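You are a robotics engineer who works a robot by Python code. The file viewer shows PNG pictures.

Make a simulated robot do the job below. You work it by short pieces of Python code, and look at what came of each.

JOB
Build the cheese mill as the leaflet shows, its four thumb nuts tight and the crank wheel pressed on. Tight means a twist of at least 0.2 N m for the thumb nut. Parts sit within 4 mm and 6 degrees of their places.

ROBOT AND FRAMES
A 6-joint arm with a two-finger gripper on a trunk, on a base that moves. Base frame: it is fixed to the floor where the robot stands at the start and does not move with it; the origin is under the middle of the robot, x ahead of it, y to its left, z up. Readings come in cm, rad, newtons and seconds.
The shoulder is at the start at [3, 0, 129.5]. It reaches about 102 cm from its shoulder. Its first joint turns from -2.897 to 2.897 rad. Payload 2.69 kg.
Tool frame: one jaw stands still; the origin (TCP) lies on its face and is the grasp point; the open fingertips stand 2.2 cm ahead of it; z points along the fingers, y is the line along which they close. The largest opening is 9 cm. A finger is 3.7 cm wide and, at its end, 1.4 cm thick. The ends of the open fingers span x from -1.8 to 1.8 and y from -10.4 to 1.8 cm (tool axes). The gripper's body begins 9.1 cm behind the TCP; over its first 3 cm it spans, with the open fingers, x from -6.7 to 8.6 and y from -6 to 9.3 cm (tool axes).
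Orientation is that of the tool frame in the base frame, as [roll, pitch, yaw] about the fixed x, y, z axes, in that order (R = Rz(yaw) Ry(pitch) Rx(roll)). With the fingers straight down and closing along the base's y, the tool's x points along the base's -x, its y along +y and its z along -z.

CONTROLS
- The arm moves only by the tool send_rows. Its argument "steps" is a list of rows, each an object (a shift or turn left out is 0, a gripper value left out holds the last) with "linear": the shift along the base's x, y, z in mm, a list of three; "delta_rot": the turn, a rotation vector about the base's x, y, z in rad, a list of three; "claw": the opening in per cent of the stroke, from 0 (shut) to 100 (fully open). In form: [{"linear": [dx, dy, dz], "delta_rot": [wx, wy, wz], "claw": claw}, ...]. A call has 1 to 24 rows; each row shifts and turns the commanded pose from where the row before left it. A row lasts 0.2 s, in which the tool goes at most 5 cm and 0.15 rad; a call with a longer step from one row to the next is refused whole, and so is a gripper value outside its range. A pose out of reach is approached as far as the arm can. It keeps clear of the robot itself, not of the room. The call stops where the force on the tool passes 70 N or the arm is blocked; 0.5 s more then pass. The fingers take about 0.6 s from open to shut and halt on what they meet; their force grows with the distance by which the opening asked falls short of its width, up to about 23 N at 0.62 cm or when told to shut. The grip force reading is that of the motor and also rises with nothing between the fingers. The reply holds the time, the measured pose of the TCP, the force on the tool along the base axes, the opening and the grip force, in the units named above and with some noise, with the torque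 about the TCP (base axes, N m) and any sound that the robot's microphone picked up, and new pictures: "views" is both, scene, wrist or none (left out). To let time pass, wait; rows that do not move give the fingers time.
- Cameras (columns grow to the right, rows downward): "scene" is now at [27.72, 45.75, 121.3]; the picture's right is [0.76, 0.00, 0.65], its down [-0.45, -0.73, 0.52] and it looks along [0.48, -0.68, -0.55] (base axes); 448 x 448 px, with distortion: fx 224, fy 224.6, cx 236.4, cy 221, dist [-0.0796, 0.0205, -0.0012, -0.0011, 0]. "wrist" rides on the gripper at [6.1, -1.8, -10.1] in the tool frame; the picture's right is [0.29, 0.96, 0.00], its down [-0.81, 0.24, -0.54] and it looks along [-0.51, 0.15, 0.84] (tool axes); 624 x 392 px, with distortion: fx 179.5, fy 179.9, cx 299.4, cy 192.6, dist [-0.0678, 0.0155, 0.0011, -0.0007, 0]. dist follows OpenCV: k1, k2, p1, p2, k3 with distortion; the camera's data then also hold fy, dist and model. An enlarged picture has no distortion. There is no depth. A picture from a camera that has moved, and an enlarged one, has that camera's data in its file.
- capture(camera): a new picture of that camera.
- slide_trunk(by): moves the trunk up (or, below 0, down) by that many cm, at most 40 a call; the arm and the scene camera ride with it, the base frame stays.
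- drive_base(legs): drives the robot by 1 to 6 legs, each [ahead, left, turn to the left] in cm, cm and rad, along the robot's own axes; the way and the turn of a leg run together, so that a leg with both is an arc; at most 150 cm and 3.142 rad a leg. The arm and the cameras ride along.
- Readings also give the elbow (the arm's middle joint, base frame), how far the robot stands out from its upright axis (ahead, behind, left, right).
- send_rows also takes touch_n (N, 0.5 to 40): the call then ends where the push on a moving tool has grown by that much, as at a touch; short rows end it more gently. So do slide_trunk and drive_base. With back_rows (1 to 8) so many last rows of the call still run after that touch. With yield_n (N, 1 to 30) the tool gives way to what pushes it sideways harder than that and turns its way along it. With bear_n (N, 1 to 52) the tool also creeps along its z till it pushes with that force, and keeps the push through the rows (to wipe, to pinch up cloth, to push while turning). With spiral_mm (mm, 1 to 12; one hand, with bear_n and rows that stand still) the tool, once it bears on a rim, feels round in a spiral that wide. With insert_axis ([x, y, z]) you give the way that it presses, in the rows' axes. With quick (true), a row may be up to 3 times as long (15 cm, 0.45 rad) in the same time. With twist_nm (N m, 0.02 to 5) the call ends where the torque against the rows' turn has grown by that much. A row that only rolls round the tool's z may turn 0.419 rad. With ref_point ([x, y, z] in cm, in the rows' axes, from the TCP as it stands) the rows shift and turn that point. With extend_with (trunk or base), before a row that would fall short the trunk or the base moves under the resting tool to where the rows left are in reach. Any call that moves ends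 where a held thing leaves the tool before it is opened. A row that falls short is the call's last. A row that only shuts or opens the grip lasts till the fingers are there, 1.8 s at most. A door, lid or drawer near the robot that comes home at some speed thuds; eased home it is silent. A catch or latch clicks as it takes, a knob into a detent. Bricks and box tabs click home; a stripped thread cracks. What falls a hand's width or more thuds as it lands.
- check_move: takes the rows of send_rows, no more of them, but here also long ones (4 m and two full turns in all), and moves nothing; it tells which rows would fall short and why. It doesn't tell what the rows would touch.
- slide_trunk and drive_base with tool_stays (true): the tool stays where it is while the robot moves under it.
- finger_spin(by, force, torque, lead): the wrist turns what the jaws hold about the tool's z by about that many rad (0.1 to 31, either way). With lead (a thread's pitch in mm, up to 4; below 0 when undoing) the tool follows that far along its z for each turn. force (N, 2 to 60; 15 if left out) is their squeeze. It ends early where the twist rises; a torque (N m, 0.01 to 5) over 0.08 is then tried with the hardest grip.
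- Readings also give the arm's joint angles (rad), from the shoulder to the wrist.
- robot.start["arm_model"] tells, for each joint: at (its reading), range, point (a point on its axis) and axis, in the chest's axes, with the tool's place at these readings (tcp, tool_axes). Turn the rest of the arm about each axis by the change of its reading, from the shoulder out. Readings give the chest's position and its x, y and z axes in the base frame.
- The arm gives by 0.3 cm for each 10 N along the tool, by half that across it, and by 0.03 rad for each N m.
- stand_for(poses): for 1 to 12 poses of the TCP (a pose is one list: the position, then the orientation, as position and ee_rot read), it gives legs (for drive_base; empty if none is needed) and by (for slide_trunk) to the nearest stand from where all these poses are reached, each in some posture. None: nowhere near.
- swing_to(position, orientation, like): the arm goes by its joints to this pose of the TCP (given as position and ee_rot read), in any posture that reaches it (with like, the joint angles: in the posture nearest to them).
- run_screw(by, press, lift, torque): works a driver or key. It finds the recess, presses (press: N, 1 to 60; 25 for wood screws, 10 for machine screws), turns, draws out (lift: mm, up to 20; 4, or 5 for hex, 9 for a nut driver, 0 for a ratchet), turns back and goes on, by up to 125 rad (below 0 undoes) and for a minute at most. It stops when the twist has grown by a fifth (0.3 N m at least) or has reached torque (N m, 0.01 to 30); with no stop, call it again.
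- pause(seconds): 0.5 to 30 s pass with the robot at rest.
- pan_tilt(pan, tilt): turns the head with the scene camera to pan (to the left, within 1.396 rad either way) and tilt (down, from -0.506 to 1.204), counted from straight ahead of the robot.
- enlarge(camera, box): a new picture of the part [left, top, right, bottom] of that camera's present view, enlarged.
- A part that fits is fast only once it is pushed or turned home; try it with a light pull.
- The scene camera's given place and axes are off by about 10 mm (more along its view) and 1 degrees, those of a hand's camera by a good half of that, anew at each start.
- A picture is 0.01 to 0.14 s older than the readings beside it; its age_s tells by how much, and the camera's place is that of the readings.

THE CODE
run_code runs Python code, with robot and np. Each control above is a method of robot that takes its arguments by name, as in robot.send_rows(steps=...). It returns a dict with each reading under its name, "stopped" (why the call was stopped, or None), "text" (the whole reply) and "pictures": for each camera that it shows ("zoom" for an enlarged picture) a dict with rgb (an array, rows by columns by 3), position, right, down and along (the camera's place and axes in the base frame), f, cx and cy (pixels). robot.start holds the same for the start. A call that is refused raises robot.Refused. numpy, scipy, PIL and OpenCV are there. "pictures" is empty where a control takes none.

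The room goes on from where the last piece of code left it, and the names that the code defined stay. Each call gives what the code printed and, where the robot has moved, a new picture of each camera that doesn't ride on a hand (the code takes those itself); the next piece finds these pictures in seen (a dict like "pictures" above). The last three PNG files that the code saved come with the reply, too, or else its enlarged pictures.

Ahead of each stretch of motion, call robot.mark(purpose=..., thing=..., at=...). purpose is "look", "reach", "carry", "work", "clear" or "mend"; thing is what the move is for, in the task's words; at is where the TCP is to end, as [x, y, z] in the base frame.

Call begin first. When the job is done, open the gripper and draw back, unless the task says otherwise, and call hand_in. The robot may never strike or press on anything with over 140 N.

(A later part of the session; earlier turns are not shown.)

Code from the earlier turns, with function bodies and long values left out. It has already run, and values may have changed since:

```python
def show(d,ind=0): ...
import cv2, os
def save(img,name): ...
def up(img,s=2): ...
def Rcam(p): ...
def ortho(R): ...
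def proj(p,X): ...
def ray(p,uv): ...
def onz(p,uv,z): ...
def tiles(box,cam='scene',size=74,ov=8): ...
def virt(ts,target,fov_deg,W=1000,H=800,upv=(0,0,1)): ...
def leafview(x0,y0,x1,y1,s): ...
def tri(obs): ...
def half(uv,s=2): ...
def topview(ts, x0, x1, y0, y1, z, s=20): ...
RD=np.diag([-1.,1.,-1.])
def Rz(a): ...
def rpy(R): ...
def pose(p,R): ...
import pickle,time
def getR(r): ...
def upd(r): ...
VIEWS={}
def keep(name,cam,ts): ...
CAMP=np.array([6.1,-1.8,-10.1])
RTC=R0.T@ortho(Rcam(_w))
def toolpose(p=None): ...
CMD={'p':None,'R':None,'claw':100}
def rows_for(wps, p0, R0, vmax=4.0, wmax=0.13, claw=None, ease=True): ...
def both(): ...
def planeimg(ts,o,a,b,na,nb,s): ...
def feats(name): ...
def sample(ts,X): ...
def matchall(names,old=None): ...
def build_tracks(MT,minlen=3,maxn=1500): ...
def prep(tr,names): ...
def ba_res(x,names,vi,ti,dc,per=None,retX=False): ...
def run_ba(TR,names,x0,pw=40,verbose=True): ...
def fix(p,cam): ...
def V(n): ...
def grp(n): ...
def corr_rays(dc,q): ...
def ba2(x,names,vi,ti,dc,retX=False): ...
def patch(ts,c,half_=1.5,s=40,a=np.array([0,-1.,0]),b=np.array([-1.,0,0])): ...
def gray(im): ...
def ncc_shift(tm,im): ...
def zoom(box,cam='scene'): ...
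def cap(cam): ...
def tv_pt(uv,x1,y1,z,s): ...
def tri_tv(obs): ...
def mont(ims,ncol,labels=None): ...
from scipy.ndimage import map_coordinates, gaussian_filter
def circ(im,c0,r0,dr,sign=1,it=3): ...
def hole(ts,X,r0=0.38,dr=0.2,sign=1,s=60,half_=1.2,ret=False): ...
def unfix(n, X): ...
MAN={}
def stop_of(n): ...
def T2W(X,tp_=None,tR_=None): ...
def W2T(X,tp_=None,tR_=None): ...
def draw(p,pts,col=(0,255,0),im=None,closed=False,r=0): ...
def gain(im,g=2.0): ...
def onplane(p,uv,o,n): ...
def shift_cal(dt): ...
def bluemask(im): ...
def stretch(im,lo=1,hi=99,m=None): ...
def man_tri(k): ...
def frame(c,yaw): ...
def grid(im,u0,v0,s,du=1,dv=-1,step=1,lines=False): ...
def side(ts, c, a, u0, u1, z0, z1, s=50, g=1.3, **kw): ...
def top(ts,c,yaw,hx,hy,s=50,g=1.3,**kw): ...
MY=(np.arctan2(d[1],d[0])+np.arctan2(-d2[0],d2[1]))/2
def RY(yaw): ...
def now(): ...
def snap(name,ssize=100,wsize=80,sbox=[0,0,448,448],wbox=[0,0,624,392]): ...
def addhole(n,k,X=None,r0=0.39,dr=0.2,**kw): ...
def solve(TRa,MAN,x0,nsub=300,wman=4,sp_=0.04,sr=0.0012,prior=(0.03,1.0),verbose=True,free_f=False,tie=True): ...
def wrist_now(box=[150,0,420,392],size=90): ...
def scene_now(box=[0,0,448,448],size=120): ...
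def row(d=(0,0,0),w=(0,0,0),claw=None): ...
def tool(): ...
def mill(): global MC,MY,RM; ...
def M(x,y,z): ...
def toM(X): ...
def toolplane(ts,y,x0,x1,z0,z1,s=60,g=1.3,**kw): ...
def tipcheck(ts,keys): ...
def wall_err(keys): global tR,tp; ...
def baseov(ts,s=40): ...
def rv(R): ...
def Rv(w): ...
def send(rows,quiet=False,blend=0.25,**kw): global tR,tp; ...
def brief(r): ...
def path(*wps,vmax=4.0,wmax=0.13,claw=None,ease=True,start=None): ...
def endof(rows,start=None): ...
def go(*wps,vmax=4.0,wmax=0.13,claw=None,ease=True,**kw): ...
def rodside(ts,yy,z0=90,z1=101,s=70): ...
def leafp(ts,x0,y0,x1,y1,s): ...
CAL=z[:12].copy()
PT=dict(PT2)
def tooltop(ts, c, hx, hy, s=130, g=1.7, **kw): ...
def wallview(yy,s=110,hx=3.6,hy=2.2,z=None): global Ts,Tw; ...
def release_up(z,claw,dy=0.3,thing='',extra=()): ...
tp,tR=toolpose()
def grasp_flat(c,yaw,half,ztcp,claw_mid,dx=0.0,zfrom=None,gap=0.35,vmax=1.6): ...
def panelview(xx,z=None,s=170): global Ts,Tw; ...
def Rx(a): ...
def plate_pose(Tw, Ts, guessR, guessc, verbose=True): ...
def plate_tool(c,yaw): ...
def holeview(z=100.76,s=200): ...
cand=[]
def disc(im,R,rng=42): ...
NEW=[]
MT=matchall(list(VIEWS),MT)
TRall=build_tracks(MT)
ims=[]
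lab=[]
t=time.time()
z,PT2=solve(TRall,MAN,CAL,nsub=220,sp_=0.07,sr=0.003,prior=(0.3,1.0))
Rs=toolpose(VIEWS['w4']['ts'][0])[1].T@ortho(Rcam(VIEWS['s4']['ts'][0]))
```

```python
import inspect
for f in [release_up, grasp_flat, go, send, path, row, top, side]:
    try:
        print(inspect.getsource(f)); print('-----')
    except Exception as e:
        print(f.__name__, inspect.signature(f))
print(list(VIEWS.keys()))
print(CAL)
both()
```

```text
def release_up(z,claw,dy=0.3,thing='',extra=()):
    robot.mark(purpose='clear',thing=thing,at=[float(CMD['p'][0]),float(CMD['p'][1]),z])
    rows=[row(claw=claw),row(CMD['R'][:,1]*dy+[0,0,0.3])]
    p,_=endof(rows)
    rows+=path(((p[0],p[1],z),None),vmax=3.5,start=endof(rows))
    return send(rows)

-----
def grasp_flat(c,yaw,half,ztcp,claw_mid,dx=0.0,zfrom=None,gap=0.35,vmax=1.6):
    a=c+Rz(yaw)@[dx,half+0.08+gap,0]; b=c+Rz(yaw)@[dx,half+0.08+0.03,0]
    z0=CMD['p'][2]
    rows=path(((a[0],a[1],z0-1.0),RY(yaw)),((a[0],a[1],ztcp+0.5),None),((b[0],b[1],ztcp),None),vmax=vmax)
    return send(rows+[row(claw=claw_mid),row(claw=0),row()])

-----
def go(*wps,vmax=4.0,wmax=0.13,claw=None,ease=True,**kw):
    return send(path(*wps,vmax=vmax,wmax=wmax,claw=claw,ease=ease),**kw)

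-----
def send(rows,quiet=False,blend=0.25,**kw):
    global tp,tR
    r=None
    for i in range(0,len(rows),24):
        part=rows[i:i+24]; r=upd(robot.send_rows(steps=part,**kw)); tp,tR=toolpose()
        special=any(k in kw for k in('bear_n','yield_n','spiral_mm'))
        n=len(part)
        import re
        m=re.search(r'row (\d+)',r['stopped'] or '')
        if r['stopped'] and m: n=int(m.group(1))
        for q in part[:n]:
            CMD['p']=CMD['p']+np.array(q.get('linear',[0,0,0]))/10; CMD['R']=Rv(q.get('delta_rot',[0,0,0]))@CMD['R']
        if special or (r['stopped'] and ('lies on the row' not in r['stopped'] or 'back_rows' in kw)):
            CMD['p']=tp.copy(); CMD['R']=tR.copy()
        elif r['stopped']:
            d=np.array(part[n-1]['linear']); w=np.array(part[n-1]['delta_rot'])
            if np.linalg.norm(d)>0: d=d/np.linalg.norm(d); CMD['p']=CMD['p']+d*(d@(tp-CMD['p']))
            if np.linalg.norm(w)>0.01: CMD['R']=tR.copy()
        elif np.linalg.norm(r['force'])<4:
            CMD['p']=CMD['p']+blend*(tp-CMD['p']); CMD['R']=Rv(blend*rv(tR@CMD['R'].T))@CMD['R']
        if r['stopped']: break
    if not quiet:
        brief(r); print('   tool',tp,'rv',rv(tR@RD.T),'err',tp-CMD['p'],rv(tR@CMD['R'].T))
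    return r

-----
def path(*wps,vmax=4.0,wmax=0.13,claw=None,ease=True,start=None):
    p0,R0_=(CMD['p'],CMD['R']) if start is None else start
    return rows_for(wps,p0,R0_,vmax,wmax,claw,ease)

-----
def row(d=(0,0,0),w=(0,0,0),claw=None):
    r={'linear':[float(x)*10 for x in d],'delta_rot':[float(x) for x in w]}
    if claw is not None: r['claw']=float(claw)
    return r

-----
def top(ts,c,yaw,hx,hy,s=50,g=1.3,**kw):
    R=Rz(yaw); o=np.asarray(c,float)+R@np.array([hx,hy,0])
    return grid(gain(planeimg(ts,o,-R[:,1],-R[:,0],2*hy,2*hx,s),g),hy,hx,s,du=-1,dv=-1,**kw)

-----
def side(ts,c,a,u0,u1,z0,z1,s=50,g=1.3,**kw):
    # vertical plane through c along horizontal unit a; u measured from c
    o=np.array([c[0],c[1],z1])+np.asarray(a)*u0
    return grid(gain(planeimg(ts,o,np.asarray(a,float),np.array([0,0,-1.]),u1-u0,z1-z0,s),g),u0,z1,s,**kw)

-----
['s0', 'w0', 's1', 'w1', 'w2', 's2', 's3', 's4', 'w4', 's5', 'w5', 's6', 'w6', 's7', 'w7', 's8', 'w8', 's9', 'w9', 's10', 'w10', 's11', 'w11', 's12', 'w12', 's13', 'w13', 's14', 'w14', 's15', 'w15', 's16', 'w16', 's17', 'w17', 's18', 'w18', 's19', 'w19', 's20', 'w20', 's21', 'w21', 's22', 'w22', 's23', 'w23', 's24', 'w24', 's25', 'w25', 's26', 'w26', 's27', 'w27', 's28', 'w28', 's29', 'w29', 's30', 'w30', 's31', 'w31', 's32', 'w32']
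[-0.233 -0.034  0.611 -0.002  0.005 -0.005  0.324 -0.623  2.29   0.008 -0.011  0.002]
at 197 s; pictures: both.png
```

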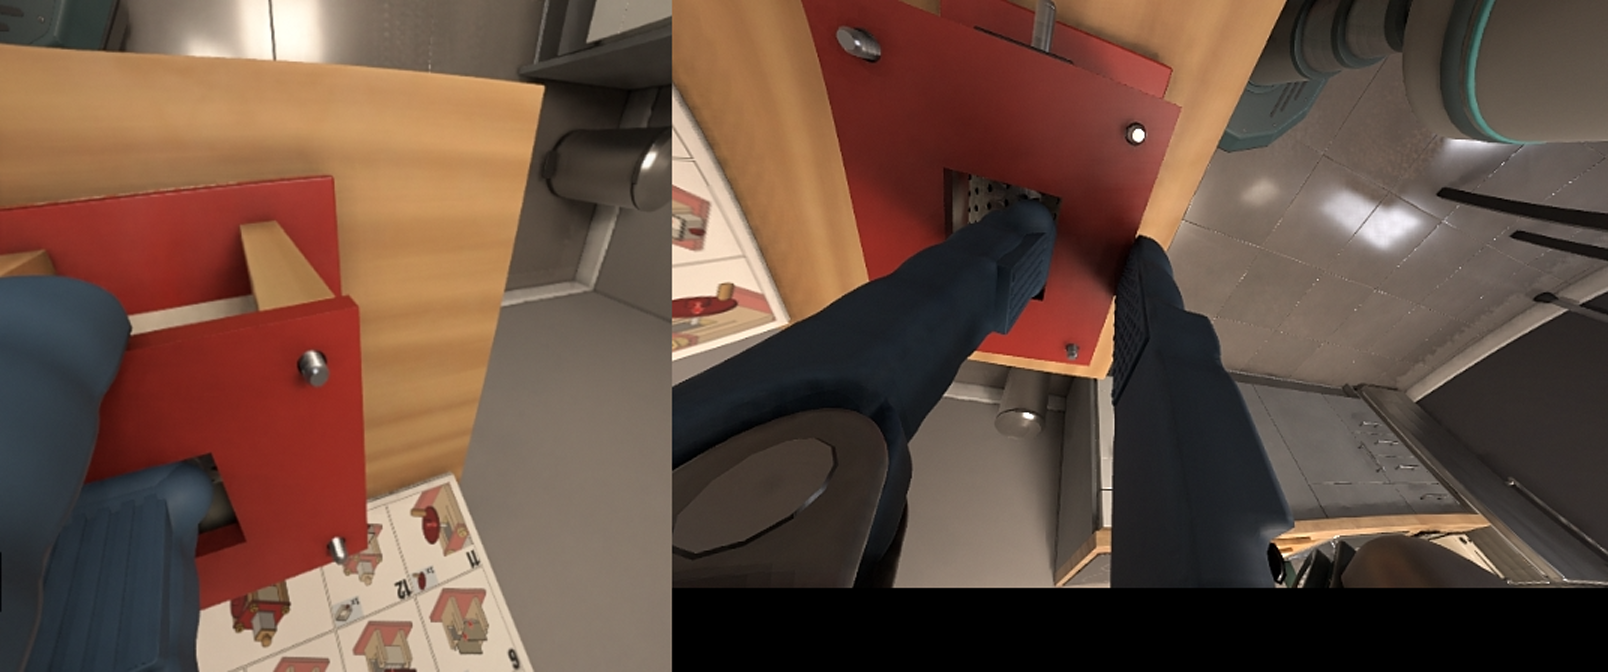

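```python
for n in ['s24','s25','s26','s27','s28','s29','s30','w28','w29']:
    ts=V(n); print(n, ts[0]['position'], ts[0]['along'])
ims=[top(V(n),(62,-25,87.5),0,22,26,s=14,step=5) for n in ['s28','s29','w28','w29']]
save(mont(ims,2),'a.png')
```

```text
s24 [ 42.391  26.822 108.825] [ 0.559  0.308 -0.77 ]
s25 [ 71.98  -14.809 101.287] [ 0.559  0.294 -0.775]
s26 [ 48.729  27.132 108.898] [ 0.557  0.303 -0.773]
s27 [ 59.818 -16.723  99.567] [ 0.286 -0.484 -0.827]
s28 [ 59.76  -16.755  93.999] [ 0.287 -0.485 -0.826]
s29 [ 59.755 -17.05   93.965] [ 0.285 -0.483 -0.828]
s30 [ 59.714 -17.07   96.981] [ 0.285 -0.479 -0.83 ]
w28 [ 49.776 -23.529  97.924] [ 0.505  0.262 -0.822]
w29 [ 49.755 -23.898  97.883] [ 0.503  0.264 -0.823]
at 197 s; pictures: a.png
```

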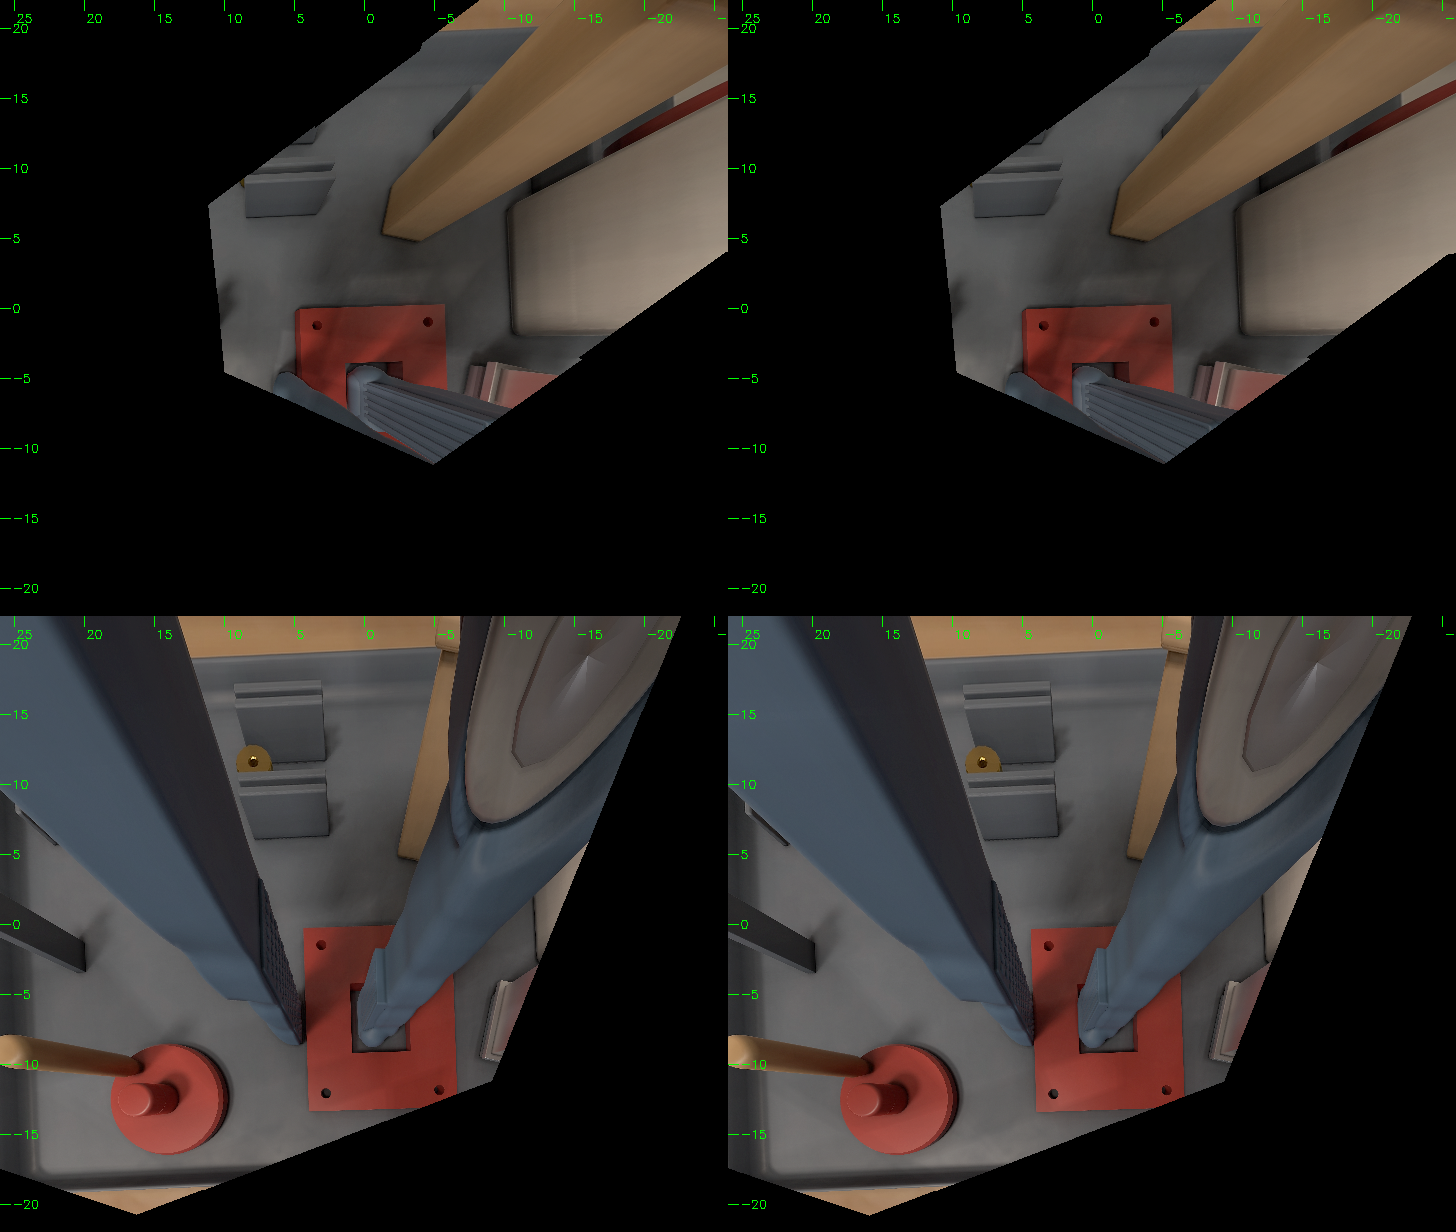

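```python
r=release_up(104.5,46,dy=0.3,thing='top plate')
Ts,Tw=snap('33')
N1=np.array([46.05,-30.0,87.55]); psi=np.radians(2)
a=N1+Rz(psi)@[0.45,1.26+0.08+0.35,0]
rows=path(((45.0,10,104.5),RY(1.2)),((a[0],a[1]+6,97),RY(psi+0.1)),((a[0],a[1],92.0),RY(psi)),vmax=4.5,claw=42)
print(len(rows)); print(robot.check_move(steps=rows[:24])['text'])
im=[top(Tw,M(0,0,99.95),MY,8,9,s=45),top(Ts,M(0,0,99.95),MY,8,9,s=45)]
save(mont(im,2),'a.png')
```

```text
t 198.8 F [0.2, 0.8, 0.2] T [-0.03, 0.0, 0.01] w 4.13 gf 0.0 q [-0.791, 0.525, 0.0, 1.852, 0.093, 0.843, -0.913]
   tool [ 44.684  22.363 104.419] rv [0.083 0.085 1.637] err [-0.034 -0.008 -0.06 ] [ 0.    -0.001 -0.   ]
15
every row is in reach
at 199 s; pictures: scene, a.png
```

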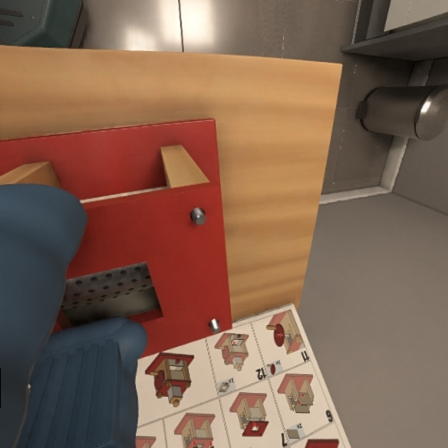

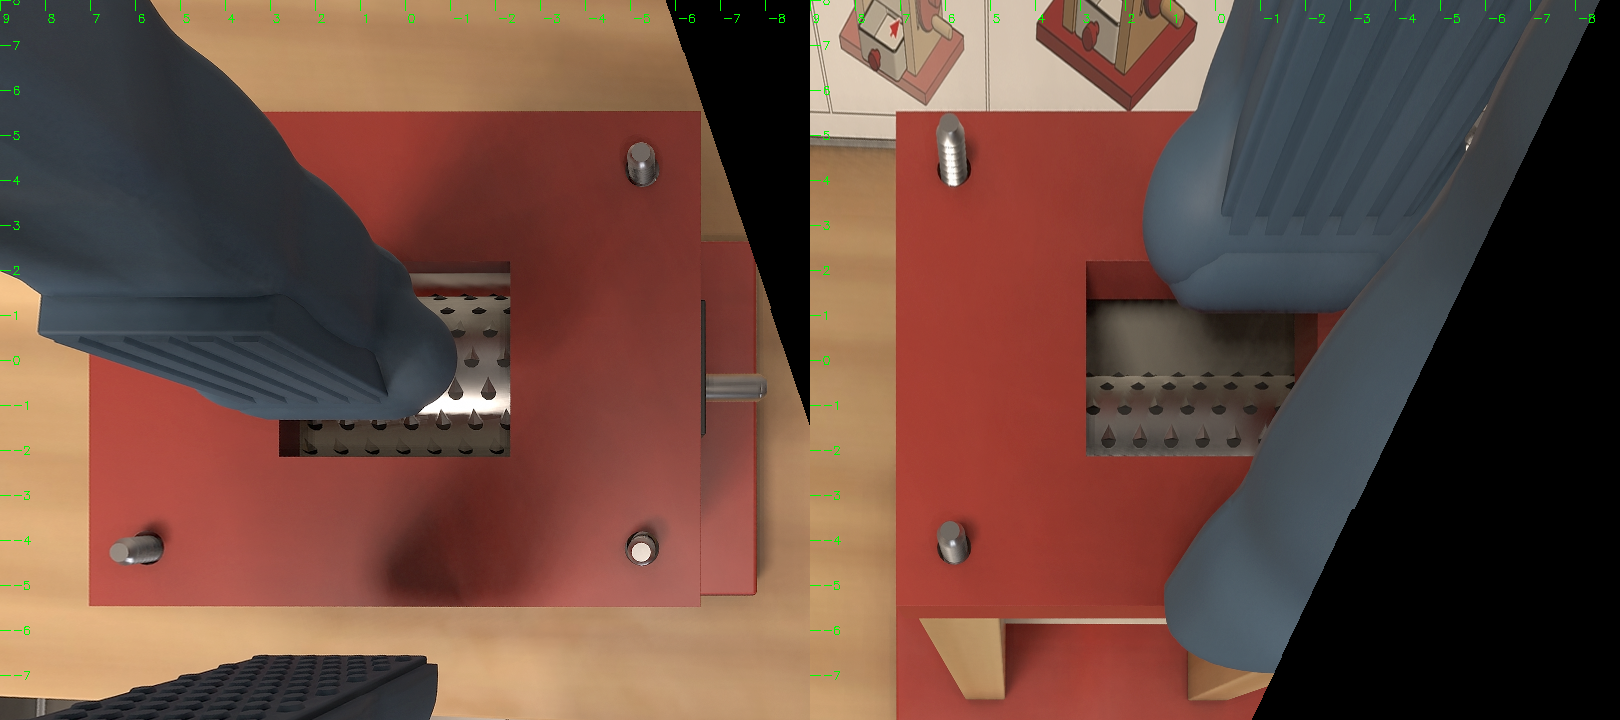

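```python
robot.mark(purpose='reach',thing='thumb nut',at=[float(a[0]),float(a[1]),88.65])
r=send(rows)
Ts,Tw=snap('34')
im=[top(Tw,N1,0,4,4,s=100,g=1.6),top(Ts,N1,0,4,4,s=100,g=1.6)]
save(mont(im,2),'a.png'); both()
```

```text
t 202.3 F [0.2, -0.7, 0.5] T [0.02, 0.02, -0.01] w 3.71 gf 0.0 q [0.351, 0.576, 0.0, 2.307, -0.016, 0.257, -0.375]
   tool [ 46.511 -28.54   92.145] rv [-0.003  0.002  0.038] err [ 0.053 -0.183  0.108] [-0.002  0.001  0.002]
at 202 s; pictures: scene, a.png, both.png
```

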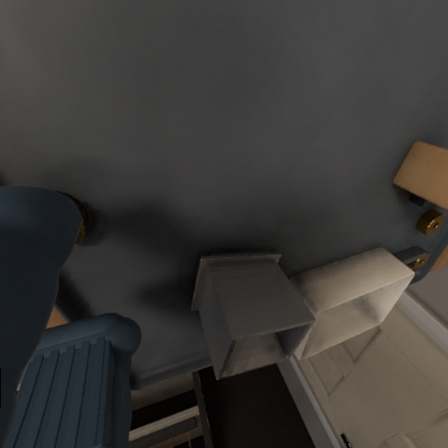

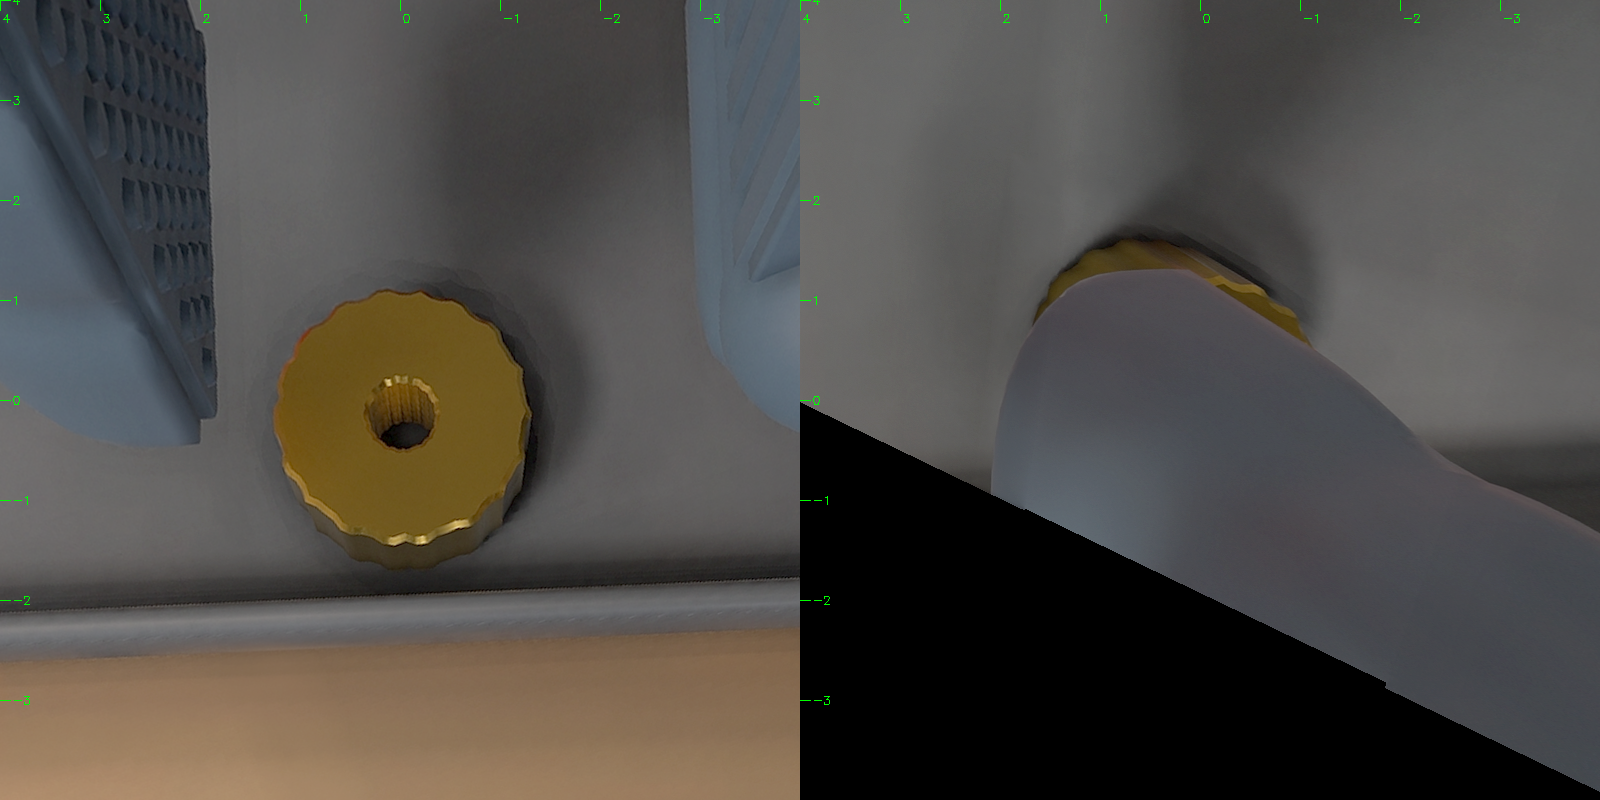

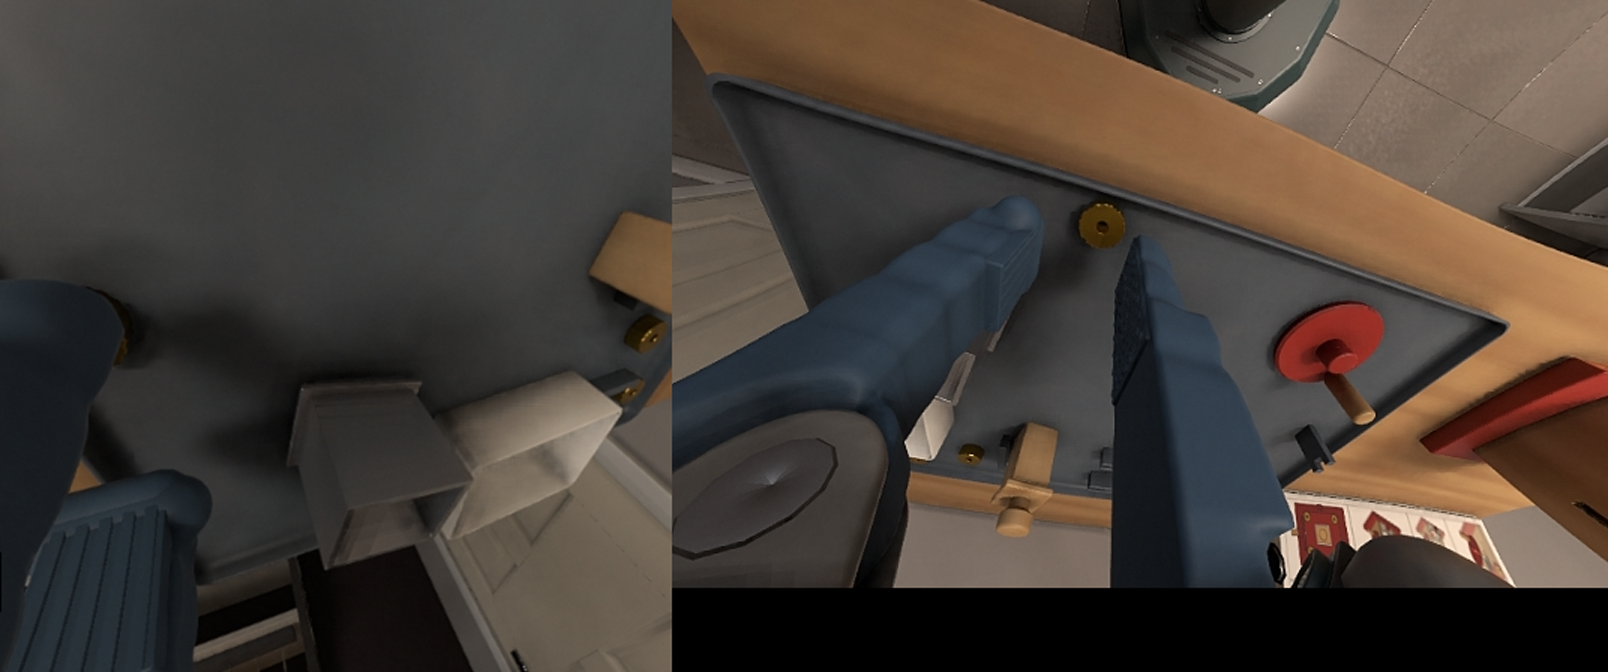

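```python
X,rr,im0=hole(Tw,N1+[-0.15,0,0],r0=1.25,dr=0.12,sign=0,s=80,half_=2.0,ret=True); print(X,rr)
N1=X.copy()
def grasp_nut(c,yaw,dx,ztcp=88.64,gap=0.3,half=1.26):
    a=c+Rz(yaw)@[dx,half+0.08+gap,0]; b=c+Rz(yaw)@[dx,half+0.08+0.02,0]
    z0=CMD['p'][2]
    rows=path(((a[0],a[1],z0-1.0),RY(yaw)),((a[0],a[1],ztcp+0.5),None),((b[0],b[1],ztcp),None),vmax=1.3)
    return send(rows+[row(claw=30),row(claw=0),row()])
r=grasp_nut(N1,psi,0.47)
Ts,Tw=snap('35')
im=[top(Tw,N1,0,3,3,s=130,g=1.8),top(Ts,N1,0,3,3,s=130,g=1.8)]
save(mont(im,2),'a.png'); both()
```

```text
[ 45.879 -30.023  87.55 ] 1.2533064084745331
t 204.6 F [0.2, -0.8, 1.2] T [-0.06, -0.02, 0.01] w 2.41 gf 22.6 q [0.358, 0.668, 0.0, 2.297, -0.014, 0.182, -0.374]
   >> mean force: [0.24, -0.04, 0.71]
   tool [ 46.26  -28.795  88.741] rv [-0.     0.006  0.029] err [-0.031 -0.111  0.076] [-0.     0.005 -0.004]
at 205 s; pictures: scene, a.png, both.png
```

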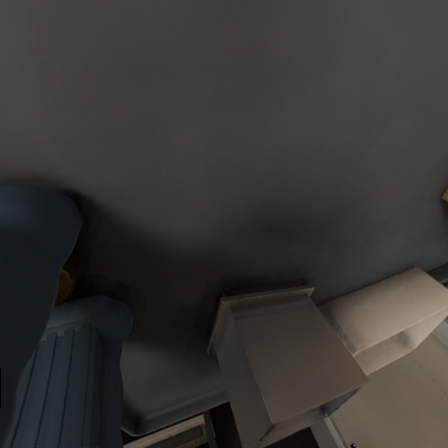

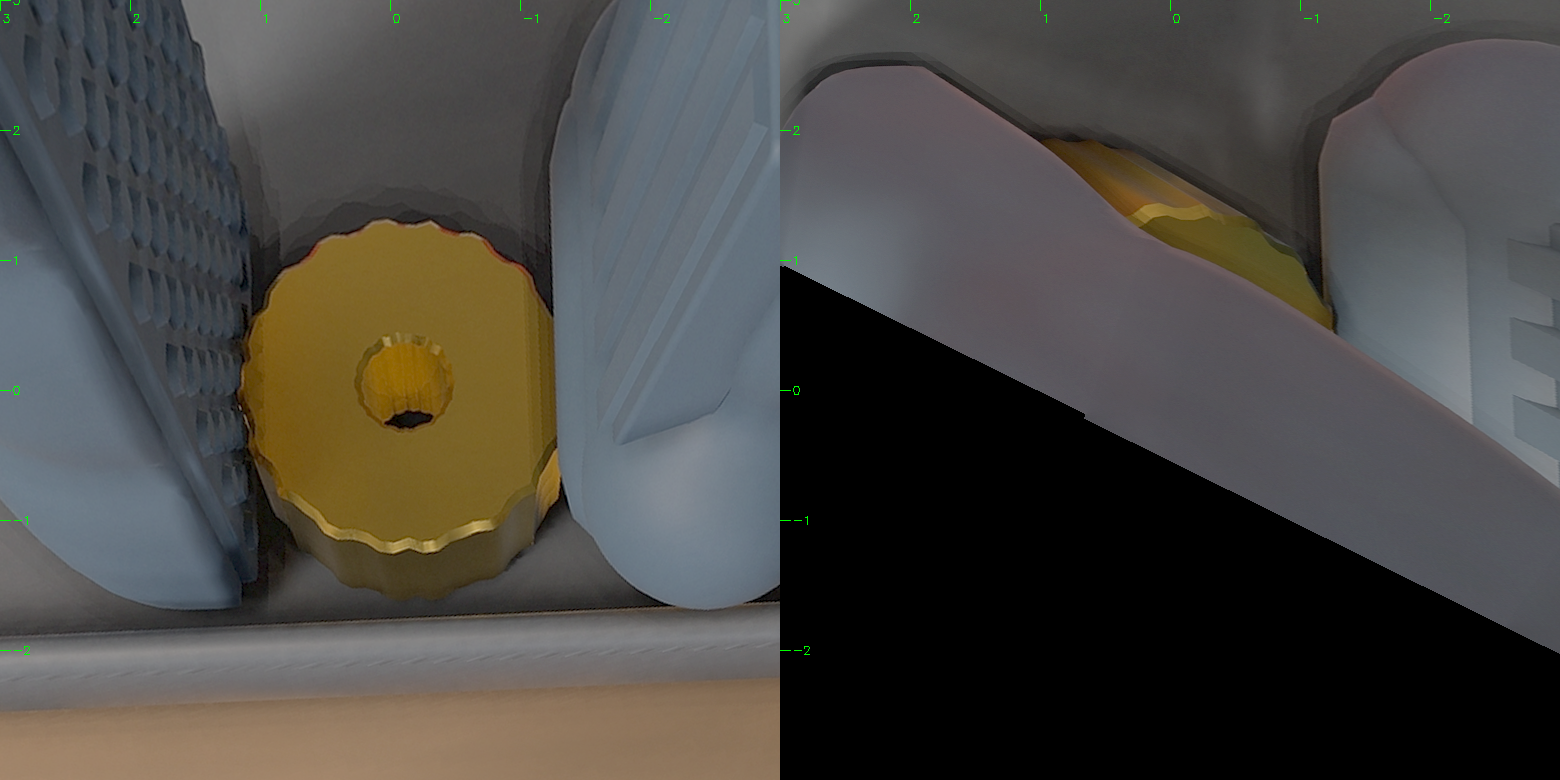

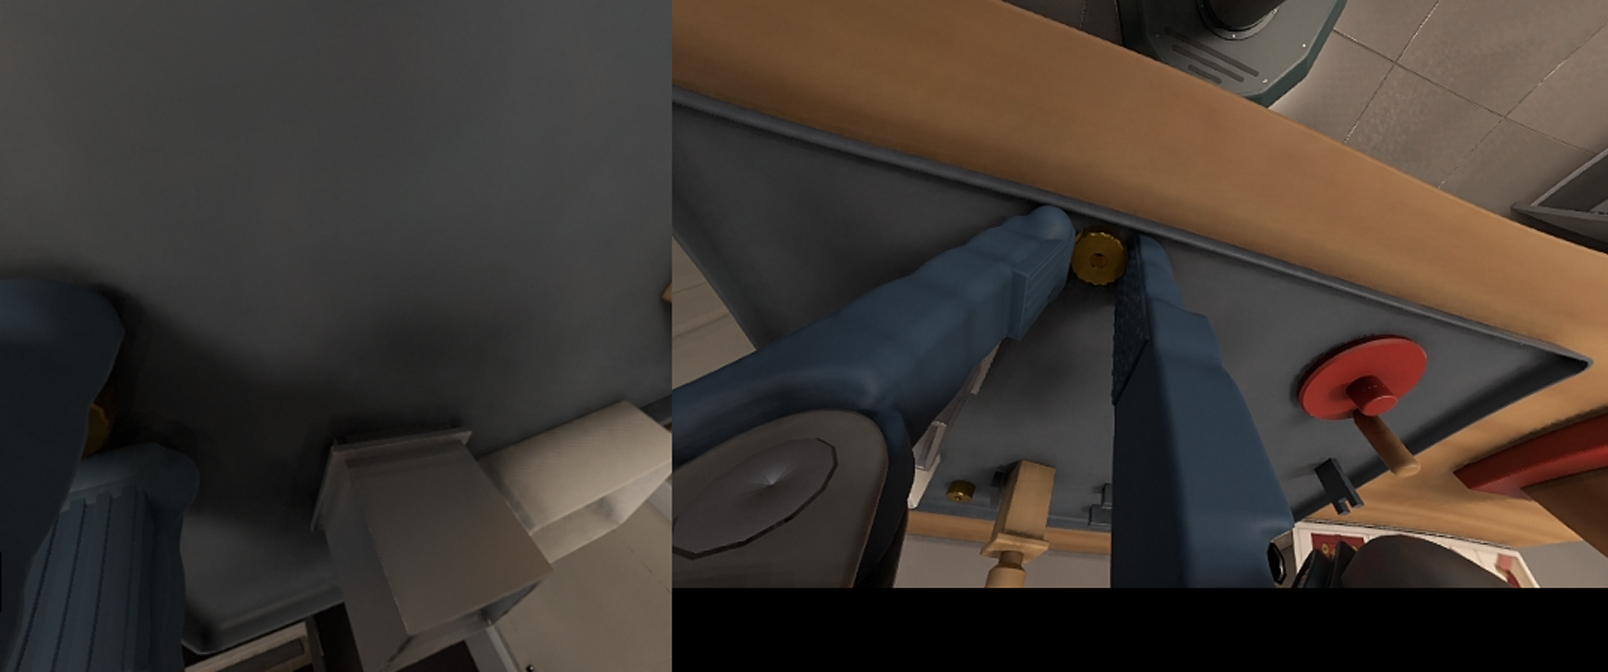

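```python
def nut_in_tool(Tw,guess,ret=False):
    s=110; h=1.8
    im=sample(Tw,T2W(guess)+ (np.arange(int(2*h*s)+1)/s-h)[None,:,None]*(-tR[:,1]) + (np.arange(int(2*h*s)+1)/s-h)[:,None,None]*tR[:,0])
    im=gain(im,1.6)
    c,r=circ(im,[h*s]*2,0.37*s,0.12*s,0)
    c2,r2=circ(im,c,1.25*s,0.08*s,0)
    f=lambda c: np.array([guess[0]+c[1]/s-h,guess[1]-(c[0]/s-h),guess[2]])
    im=im.copy()
    for cc,rr in((c,r),(c2,r2)): cv2.circle(im,(int(cc[0]*16),int(cc[1]*16)),int(rr*16),(0,255,0),1,cv2.LINE_AA,4)
    print('nut hole',f(c),round(r/s,3),'rim',f(c2),round(r2/s,3))
    return (f(c),im)
g0=W2T(N1+[0.05,-0.11,0]); print(g0)
nt,imA=nut_in_tool(Tw,g0)
tip=PT['tipFR']
robot.mark(purpose='carry',thing='thumb nut',at=[float(tip[0]),float(tip[1]),102.9])
r=go((CMD['p']+[0.1,0.1,1.0],None),(CMD['p']+[0.2,1.0,5.0],None),vmax=2.5)
Tw=wrist_now(); Ts=scene_now([0,150,200,400],100)
nt2,imB=nut_in_tool(Tw,nt)
save(mont([imA,imB,tooltop(Ts,nt,1.8,1.8,s=110)],3),'a.png')
```

```text
[ 0.361 -1.328  1.193]
nut hole [ 0.362 -1.353  1.193] 0.349 rim [ 0.376 -1.327  1.193] 1.249
t 205.6 F [0.5, 0.1, 0.2] T [0.02, -0.02, 0.01] w 0.0 gf 15.7 q [0.354, 0.634, 0.0, 2.302, -0.007, 0.211, -0.379]
   >> stopped in row 3: the held thing left the tool; the commanded pose is now the measured one
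   tool [ 46.363 -28.605  89.957] rv [0.002 0.006 0.03 ] err [0. 0. 0.] [0. 0. 0.]
nut hole [ 0.333 -1.314  1.193] 0.329 rim [ 0.321 -1.367  1.193] 1.251
at 206 s; pictures: scene, a.png
```

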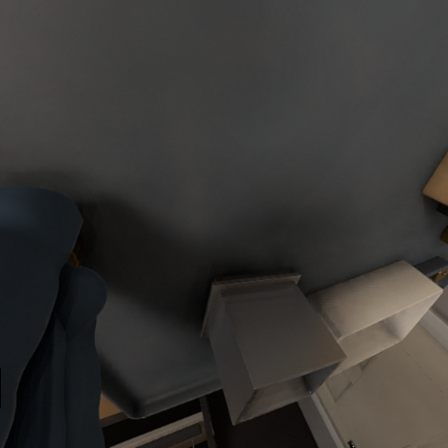

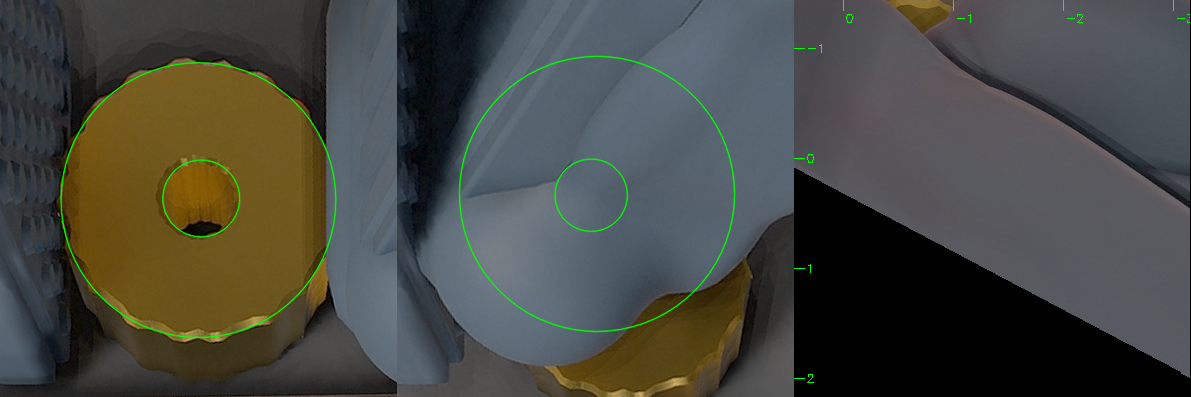

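```python
Ts,Tw=snap('36')
im=[top(Tw,N1,0,3,3,s=130,g=1.8),top(Ts,N1,0,3,3,s=130,g=1.8)]
save(mont(im,2),'a.png')
# side views of the moving tip, from the stored gripped view and the hover view
tp_s,tR_s=tp.copy(),tR.copy()
p=virt(V('s35'),N1+[1.3,-1.2,-0.3],35,900,800); save(gain(p['rgb'],2.2),'b.png')
p=virt(V('w35'),N1+[-0.5,-0.6,-0.3],25,900,800); save(gain(p['rgb'],2.0),'c.png')
```

```text
at 206 s; pictures: a.png, b.png, c.png
```

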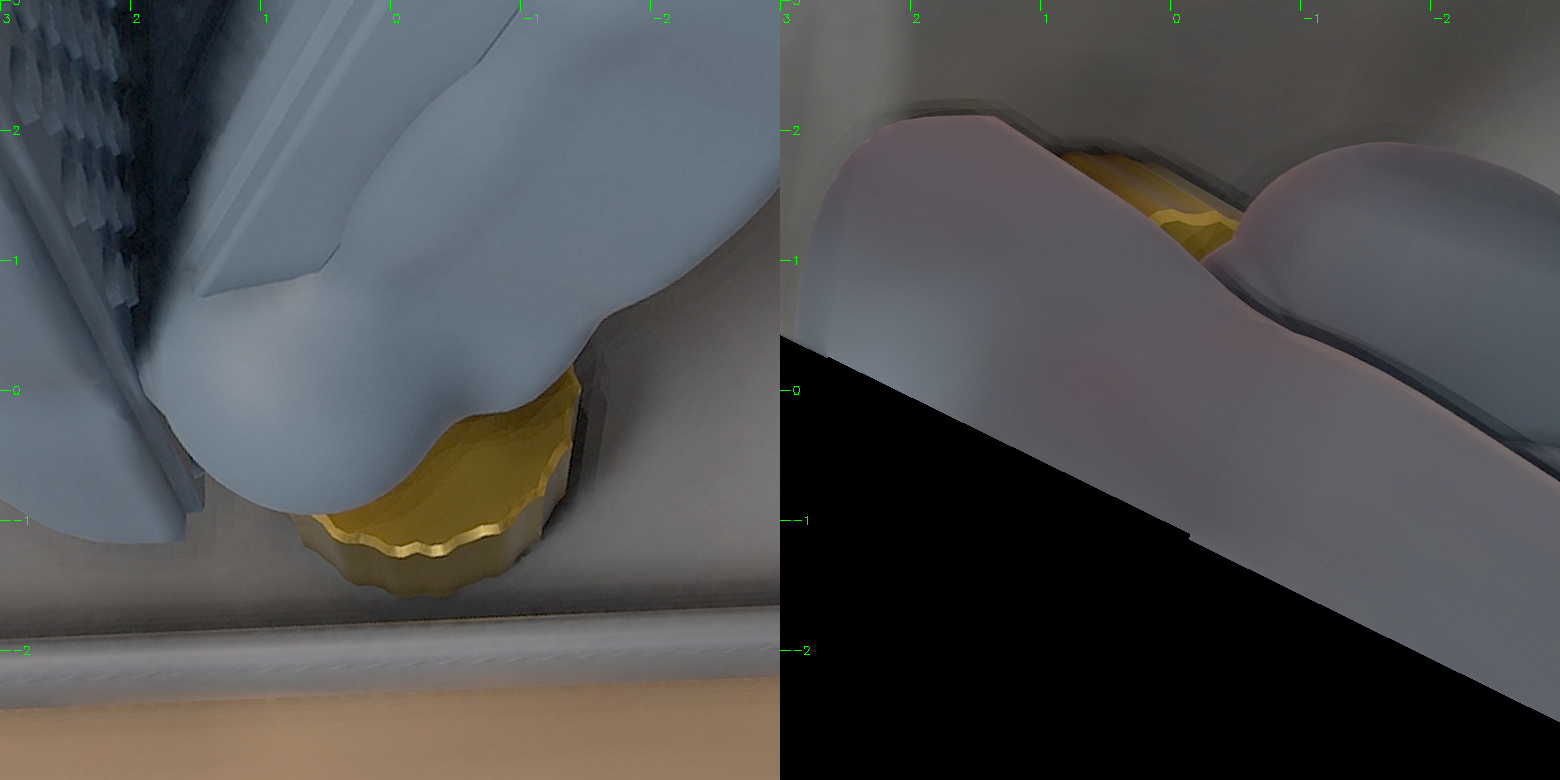

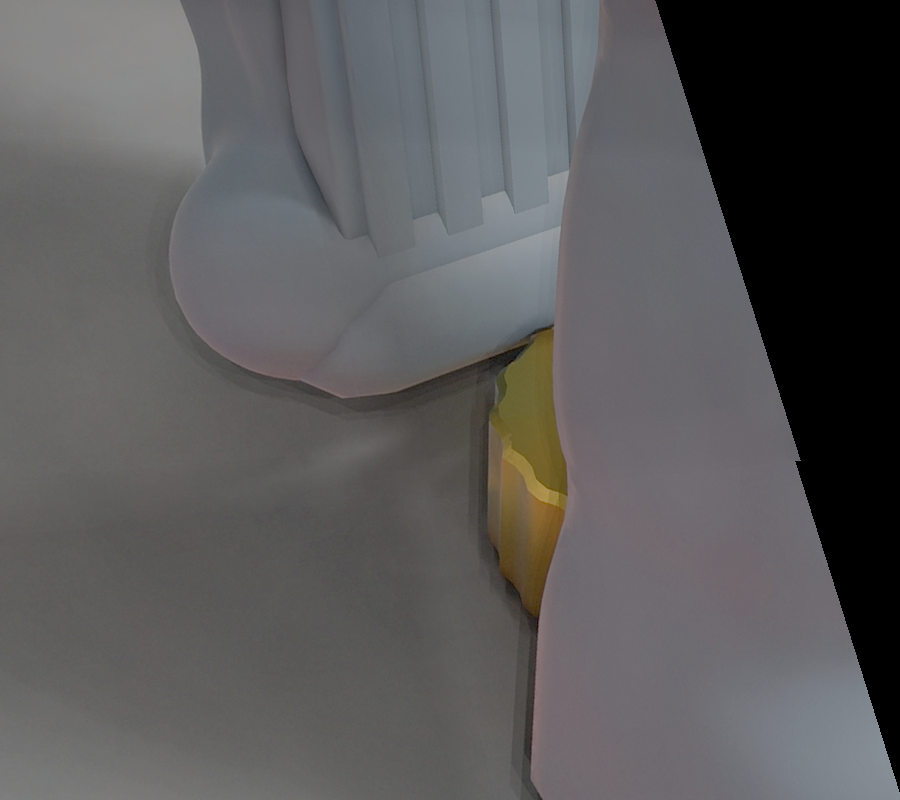

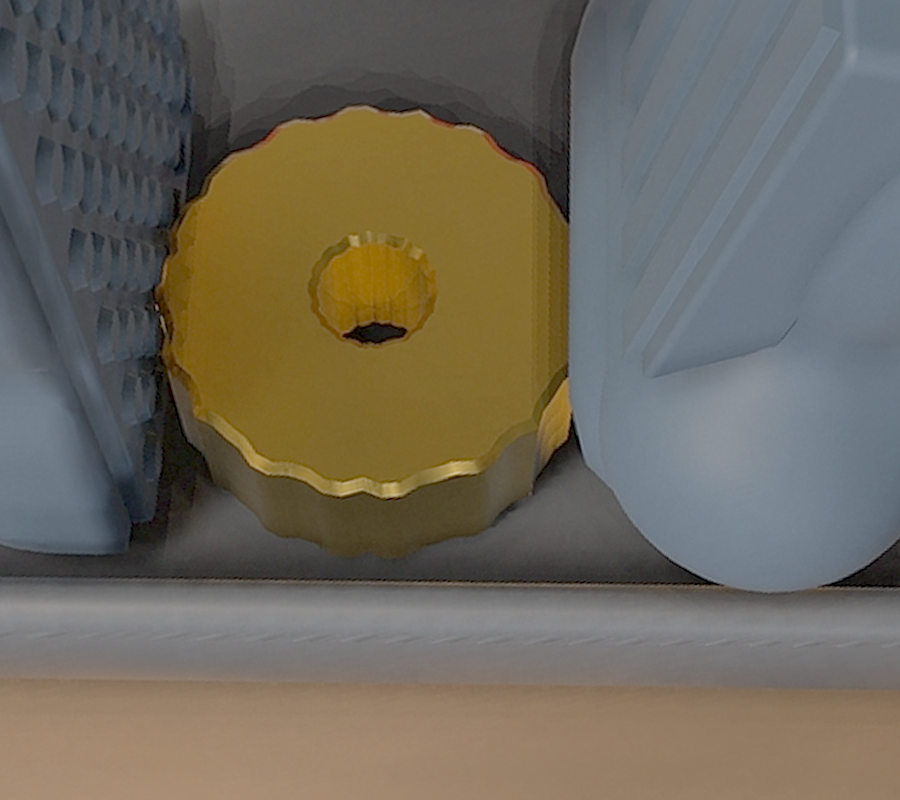

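```python
N1=N1+[-0.02,-0.21,0]
LEAN=np.radians(5)
def RL(yaw,lean=None): return Rz(yaw)@Rx(LEAN if lean is None else lean)@RD
def nut_pose(c,yaw,dx,gap,z): 
    a=c+Rz(yaw)@[dx,1.26+0.08-np.sin(LEAN)*1.0+gap,0]; return np.array([a[0],a[1],z])
a=nut_pose(N1,psi,0.47,0.22,89.0)
robot.mark(purpose='mend',thing='thumb nut',at=[float(a[0]),float(a[1]),88.57])
rows=[row(claw=42),row((a-CMD['p'])*[1,1,0],rv(RL(psi)@CMD['R'].T))]
rows+=[row((0,0,-0.45)),row((0,0,-0.35)),row((0,0,-0.2))]+[row((0,0,-0.08))]*8
r=send(rows,touch_n=2.0)
Tw=wrist_now()
save(top(Tw,N1,0,3,3,s=130,g=1.8),'a.png')
```

```text
t 208.8 F [0.0, 0.4, 0.3] T [0.02, 0.0, -0.02] w 3.8 gf 0.0 q [0.408, 0.681, 0.0, 2.276, 0.344, 0.234, -0.775]
   >> stopped in row 13: the force on the tool changed by as much as was asked; the commanded pose now lies on the row's line, as far along as the tool got
   tool [ 46.249 -28.811  88.424] rv [0.087 0.002 0.032] err [-0.028 -0.067  0.   ] [ 0.     0.    -0.003]
at 209 s; pictures: scene, a.png
```

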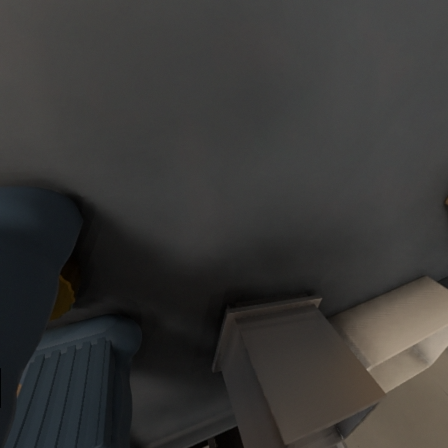

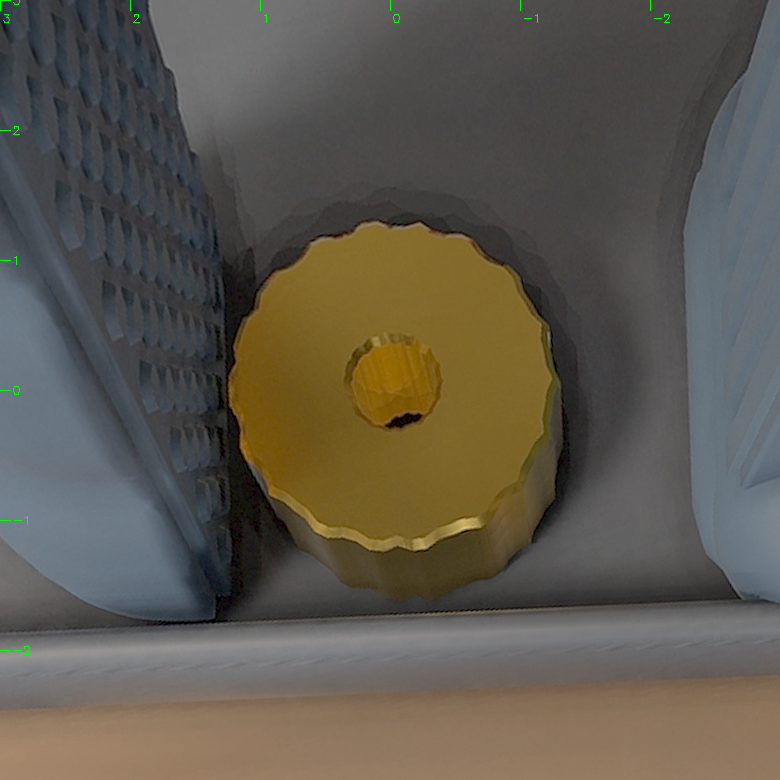

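```python
r=send([row(claw=30),row(claw=0),row(),row()])
Ts,Tw=snap('37')
im=[top(Tw,N1,0,3,3,s=130,g=1.8),top(Ts,N1,0,3,3,s=130,g=1.8)]
save(mont(im,2),'a.png')
p=virt(Ts,N1+[1.3,-1.2,-0.3],35,900,800); save(gain(p['rgb'],2.2),'b.png')
print(W2T(N1+[0.05,0.1,0]))
```

```text
t 210.7 F [-0.8, 0.4, 0.7] T [0.01, -0.02, -0.03] w 2.48 gf 22.4 q [0.405, 0.681, 0.0, 2.276, 0.344, 0.236, -0.773]
   >> mean force: [-0.14, -0.21, 0.41]
   tool [ 46.302 -28.533  88.613] rv [0.09  0.003 0.033] err [0.019 0.159 0.141] [ 0.002  0.001 -0.001]
[ 0.444 -1.675  0.917]
at 211 s; pictures: scene, a.png, b.png
```

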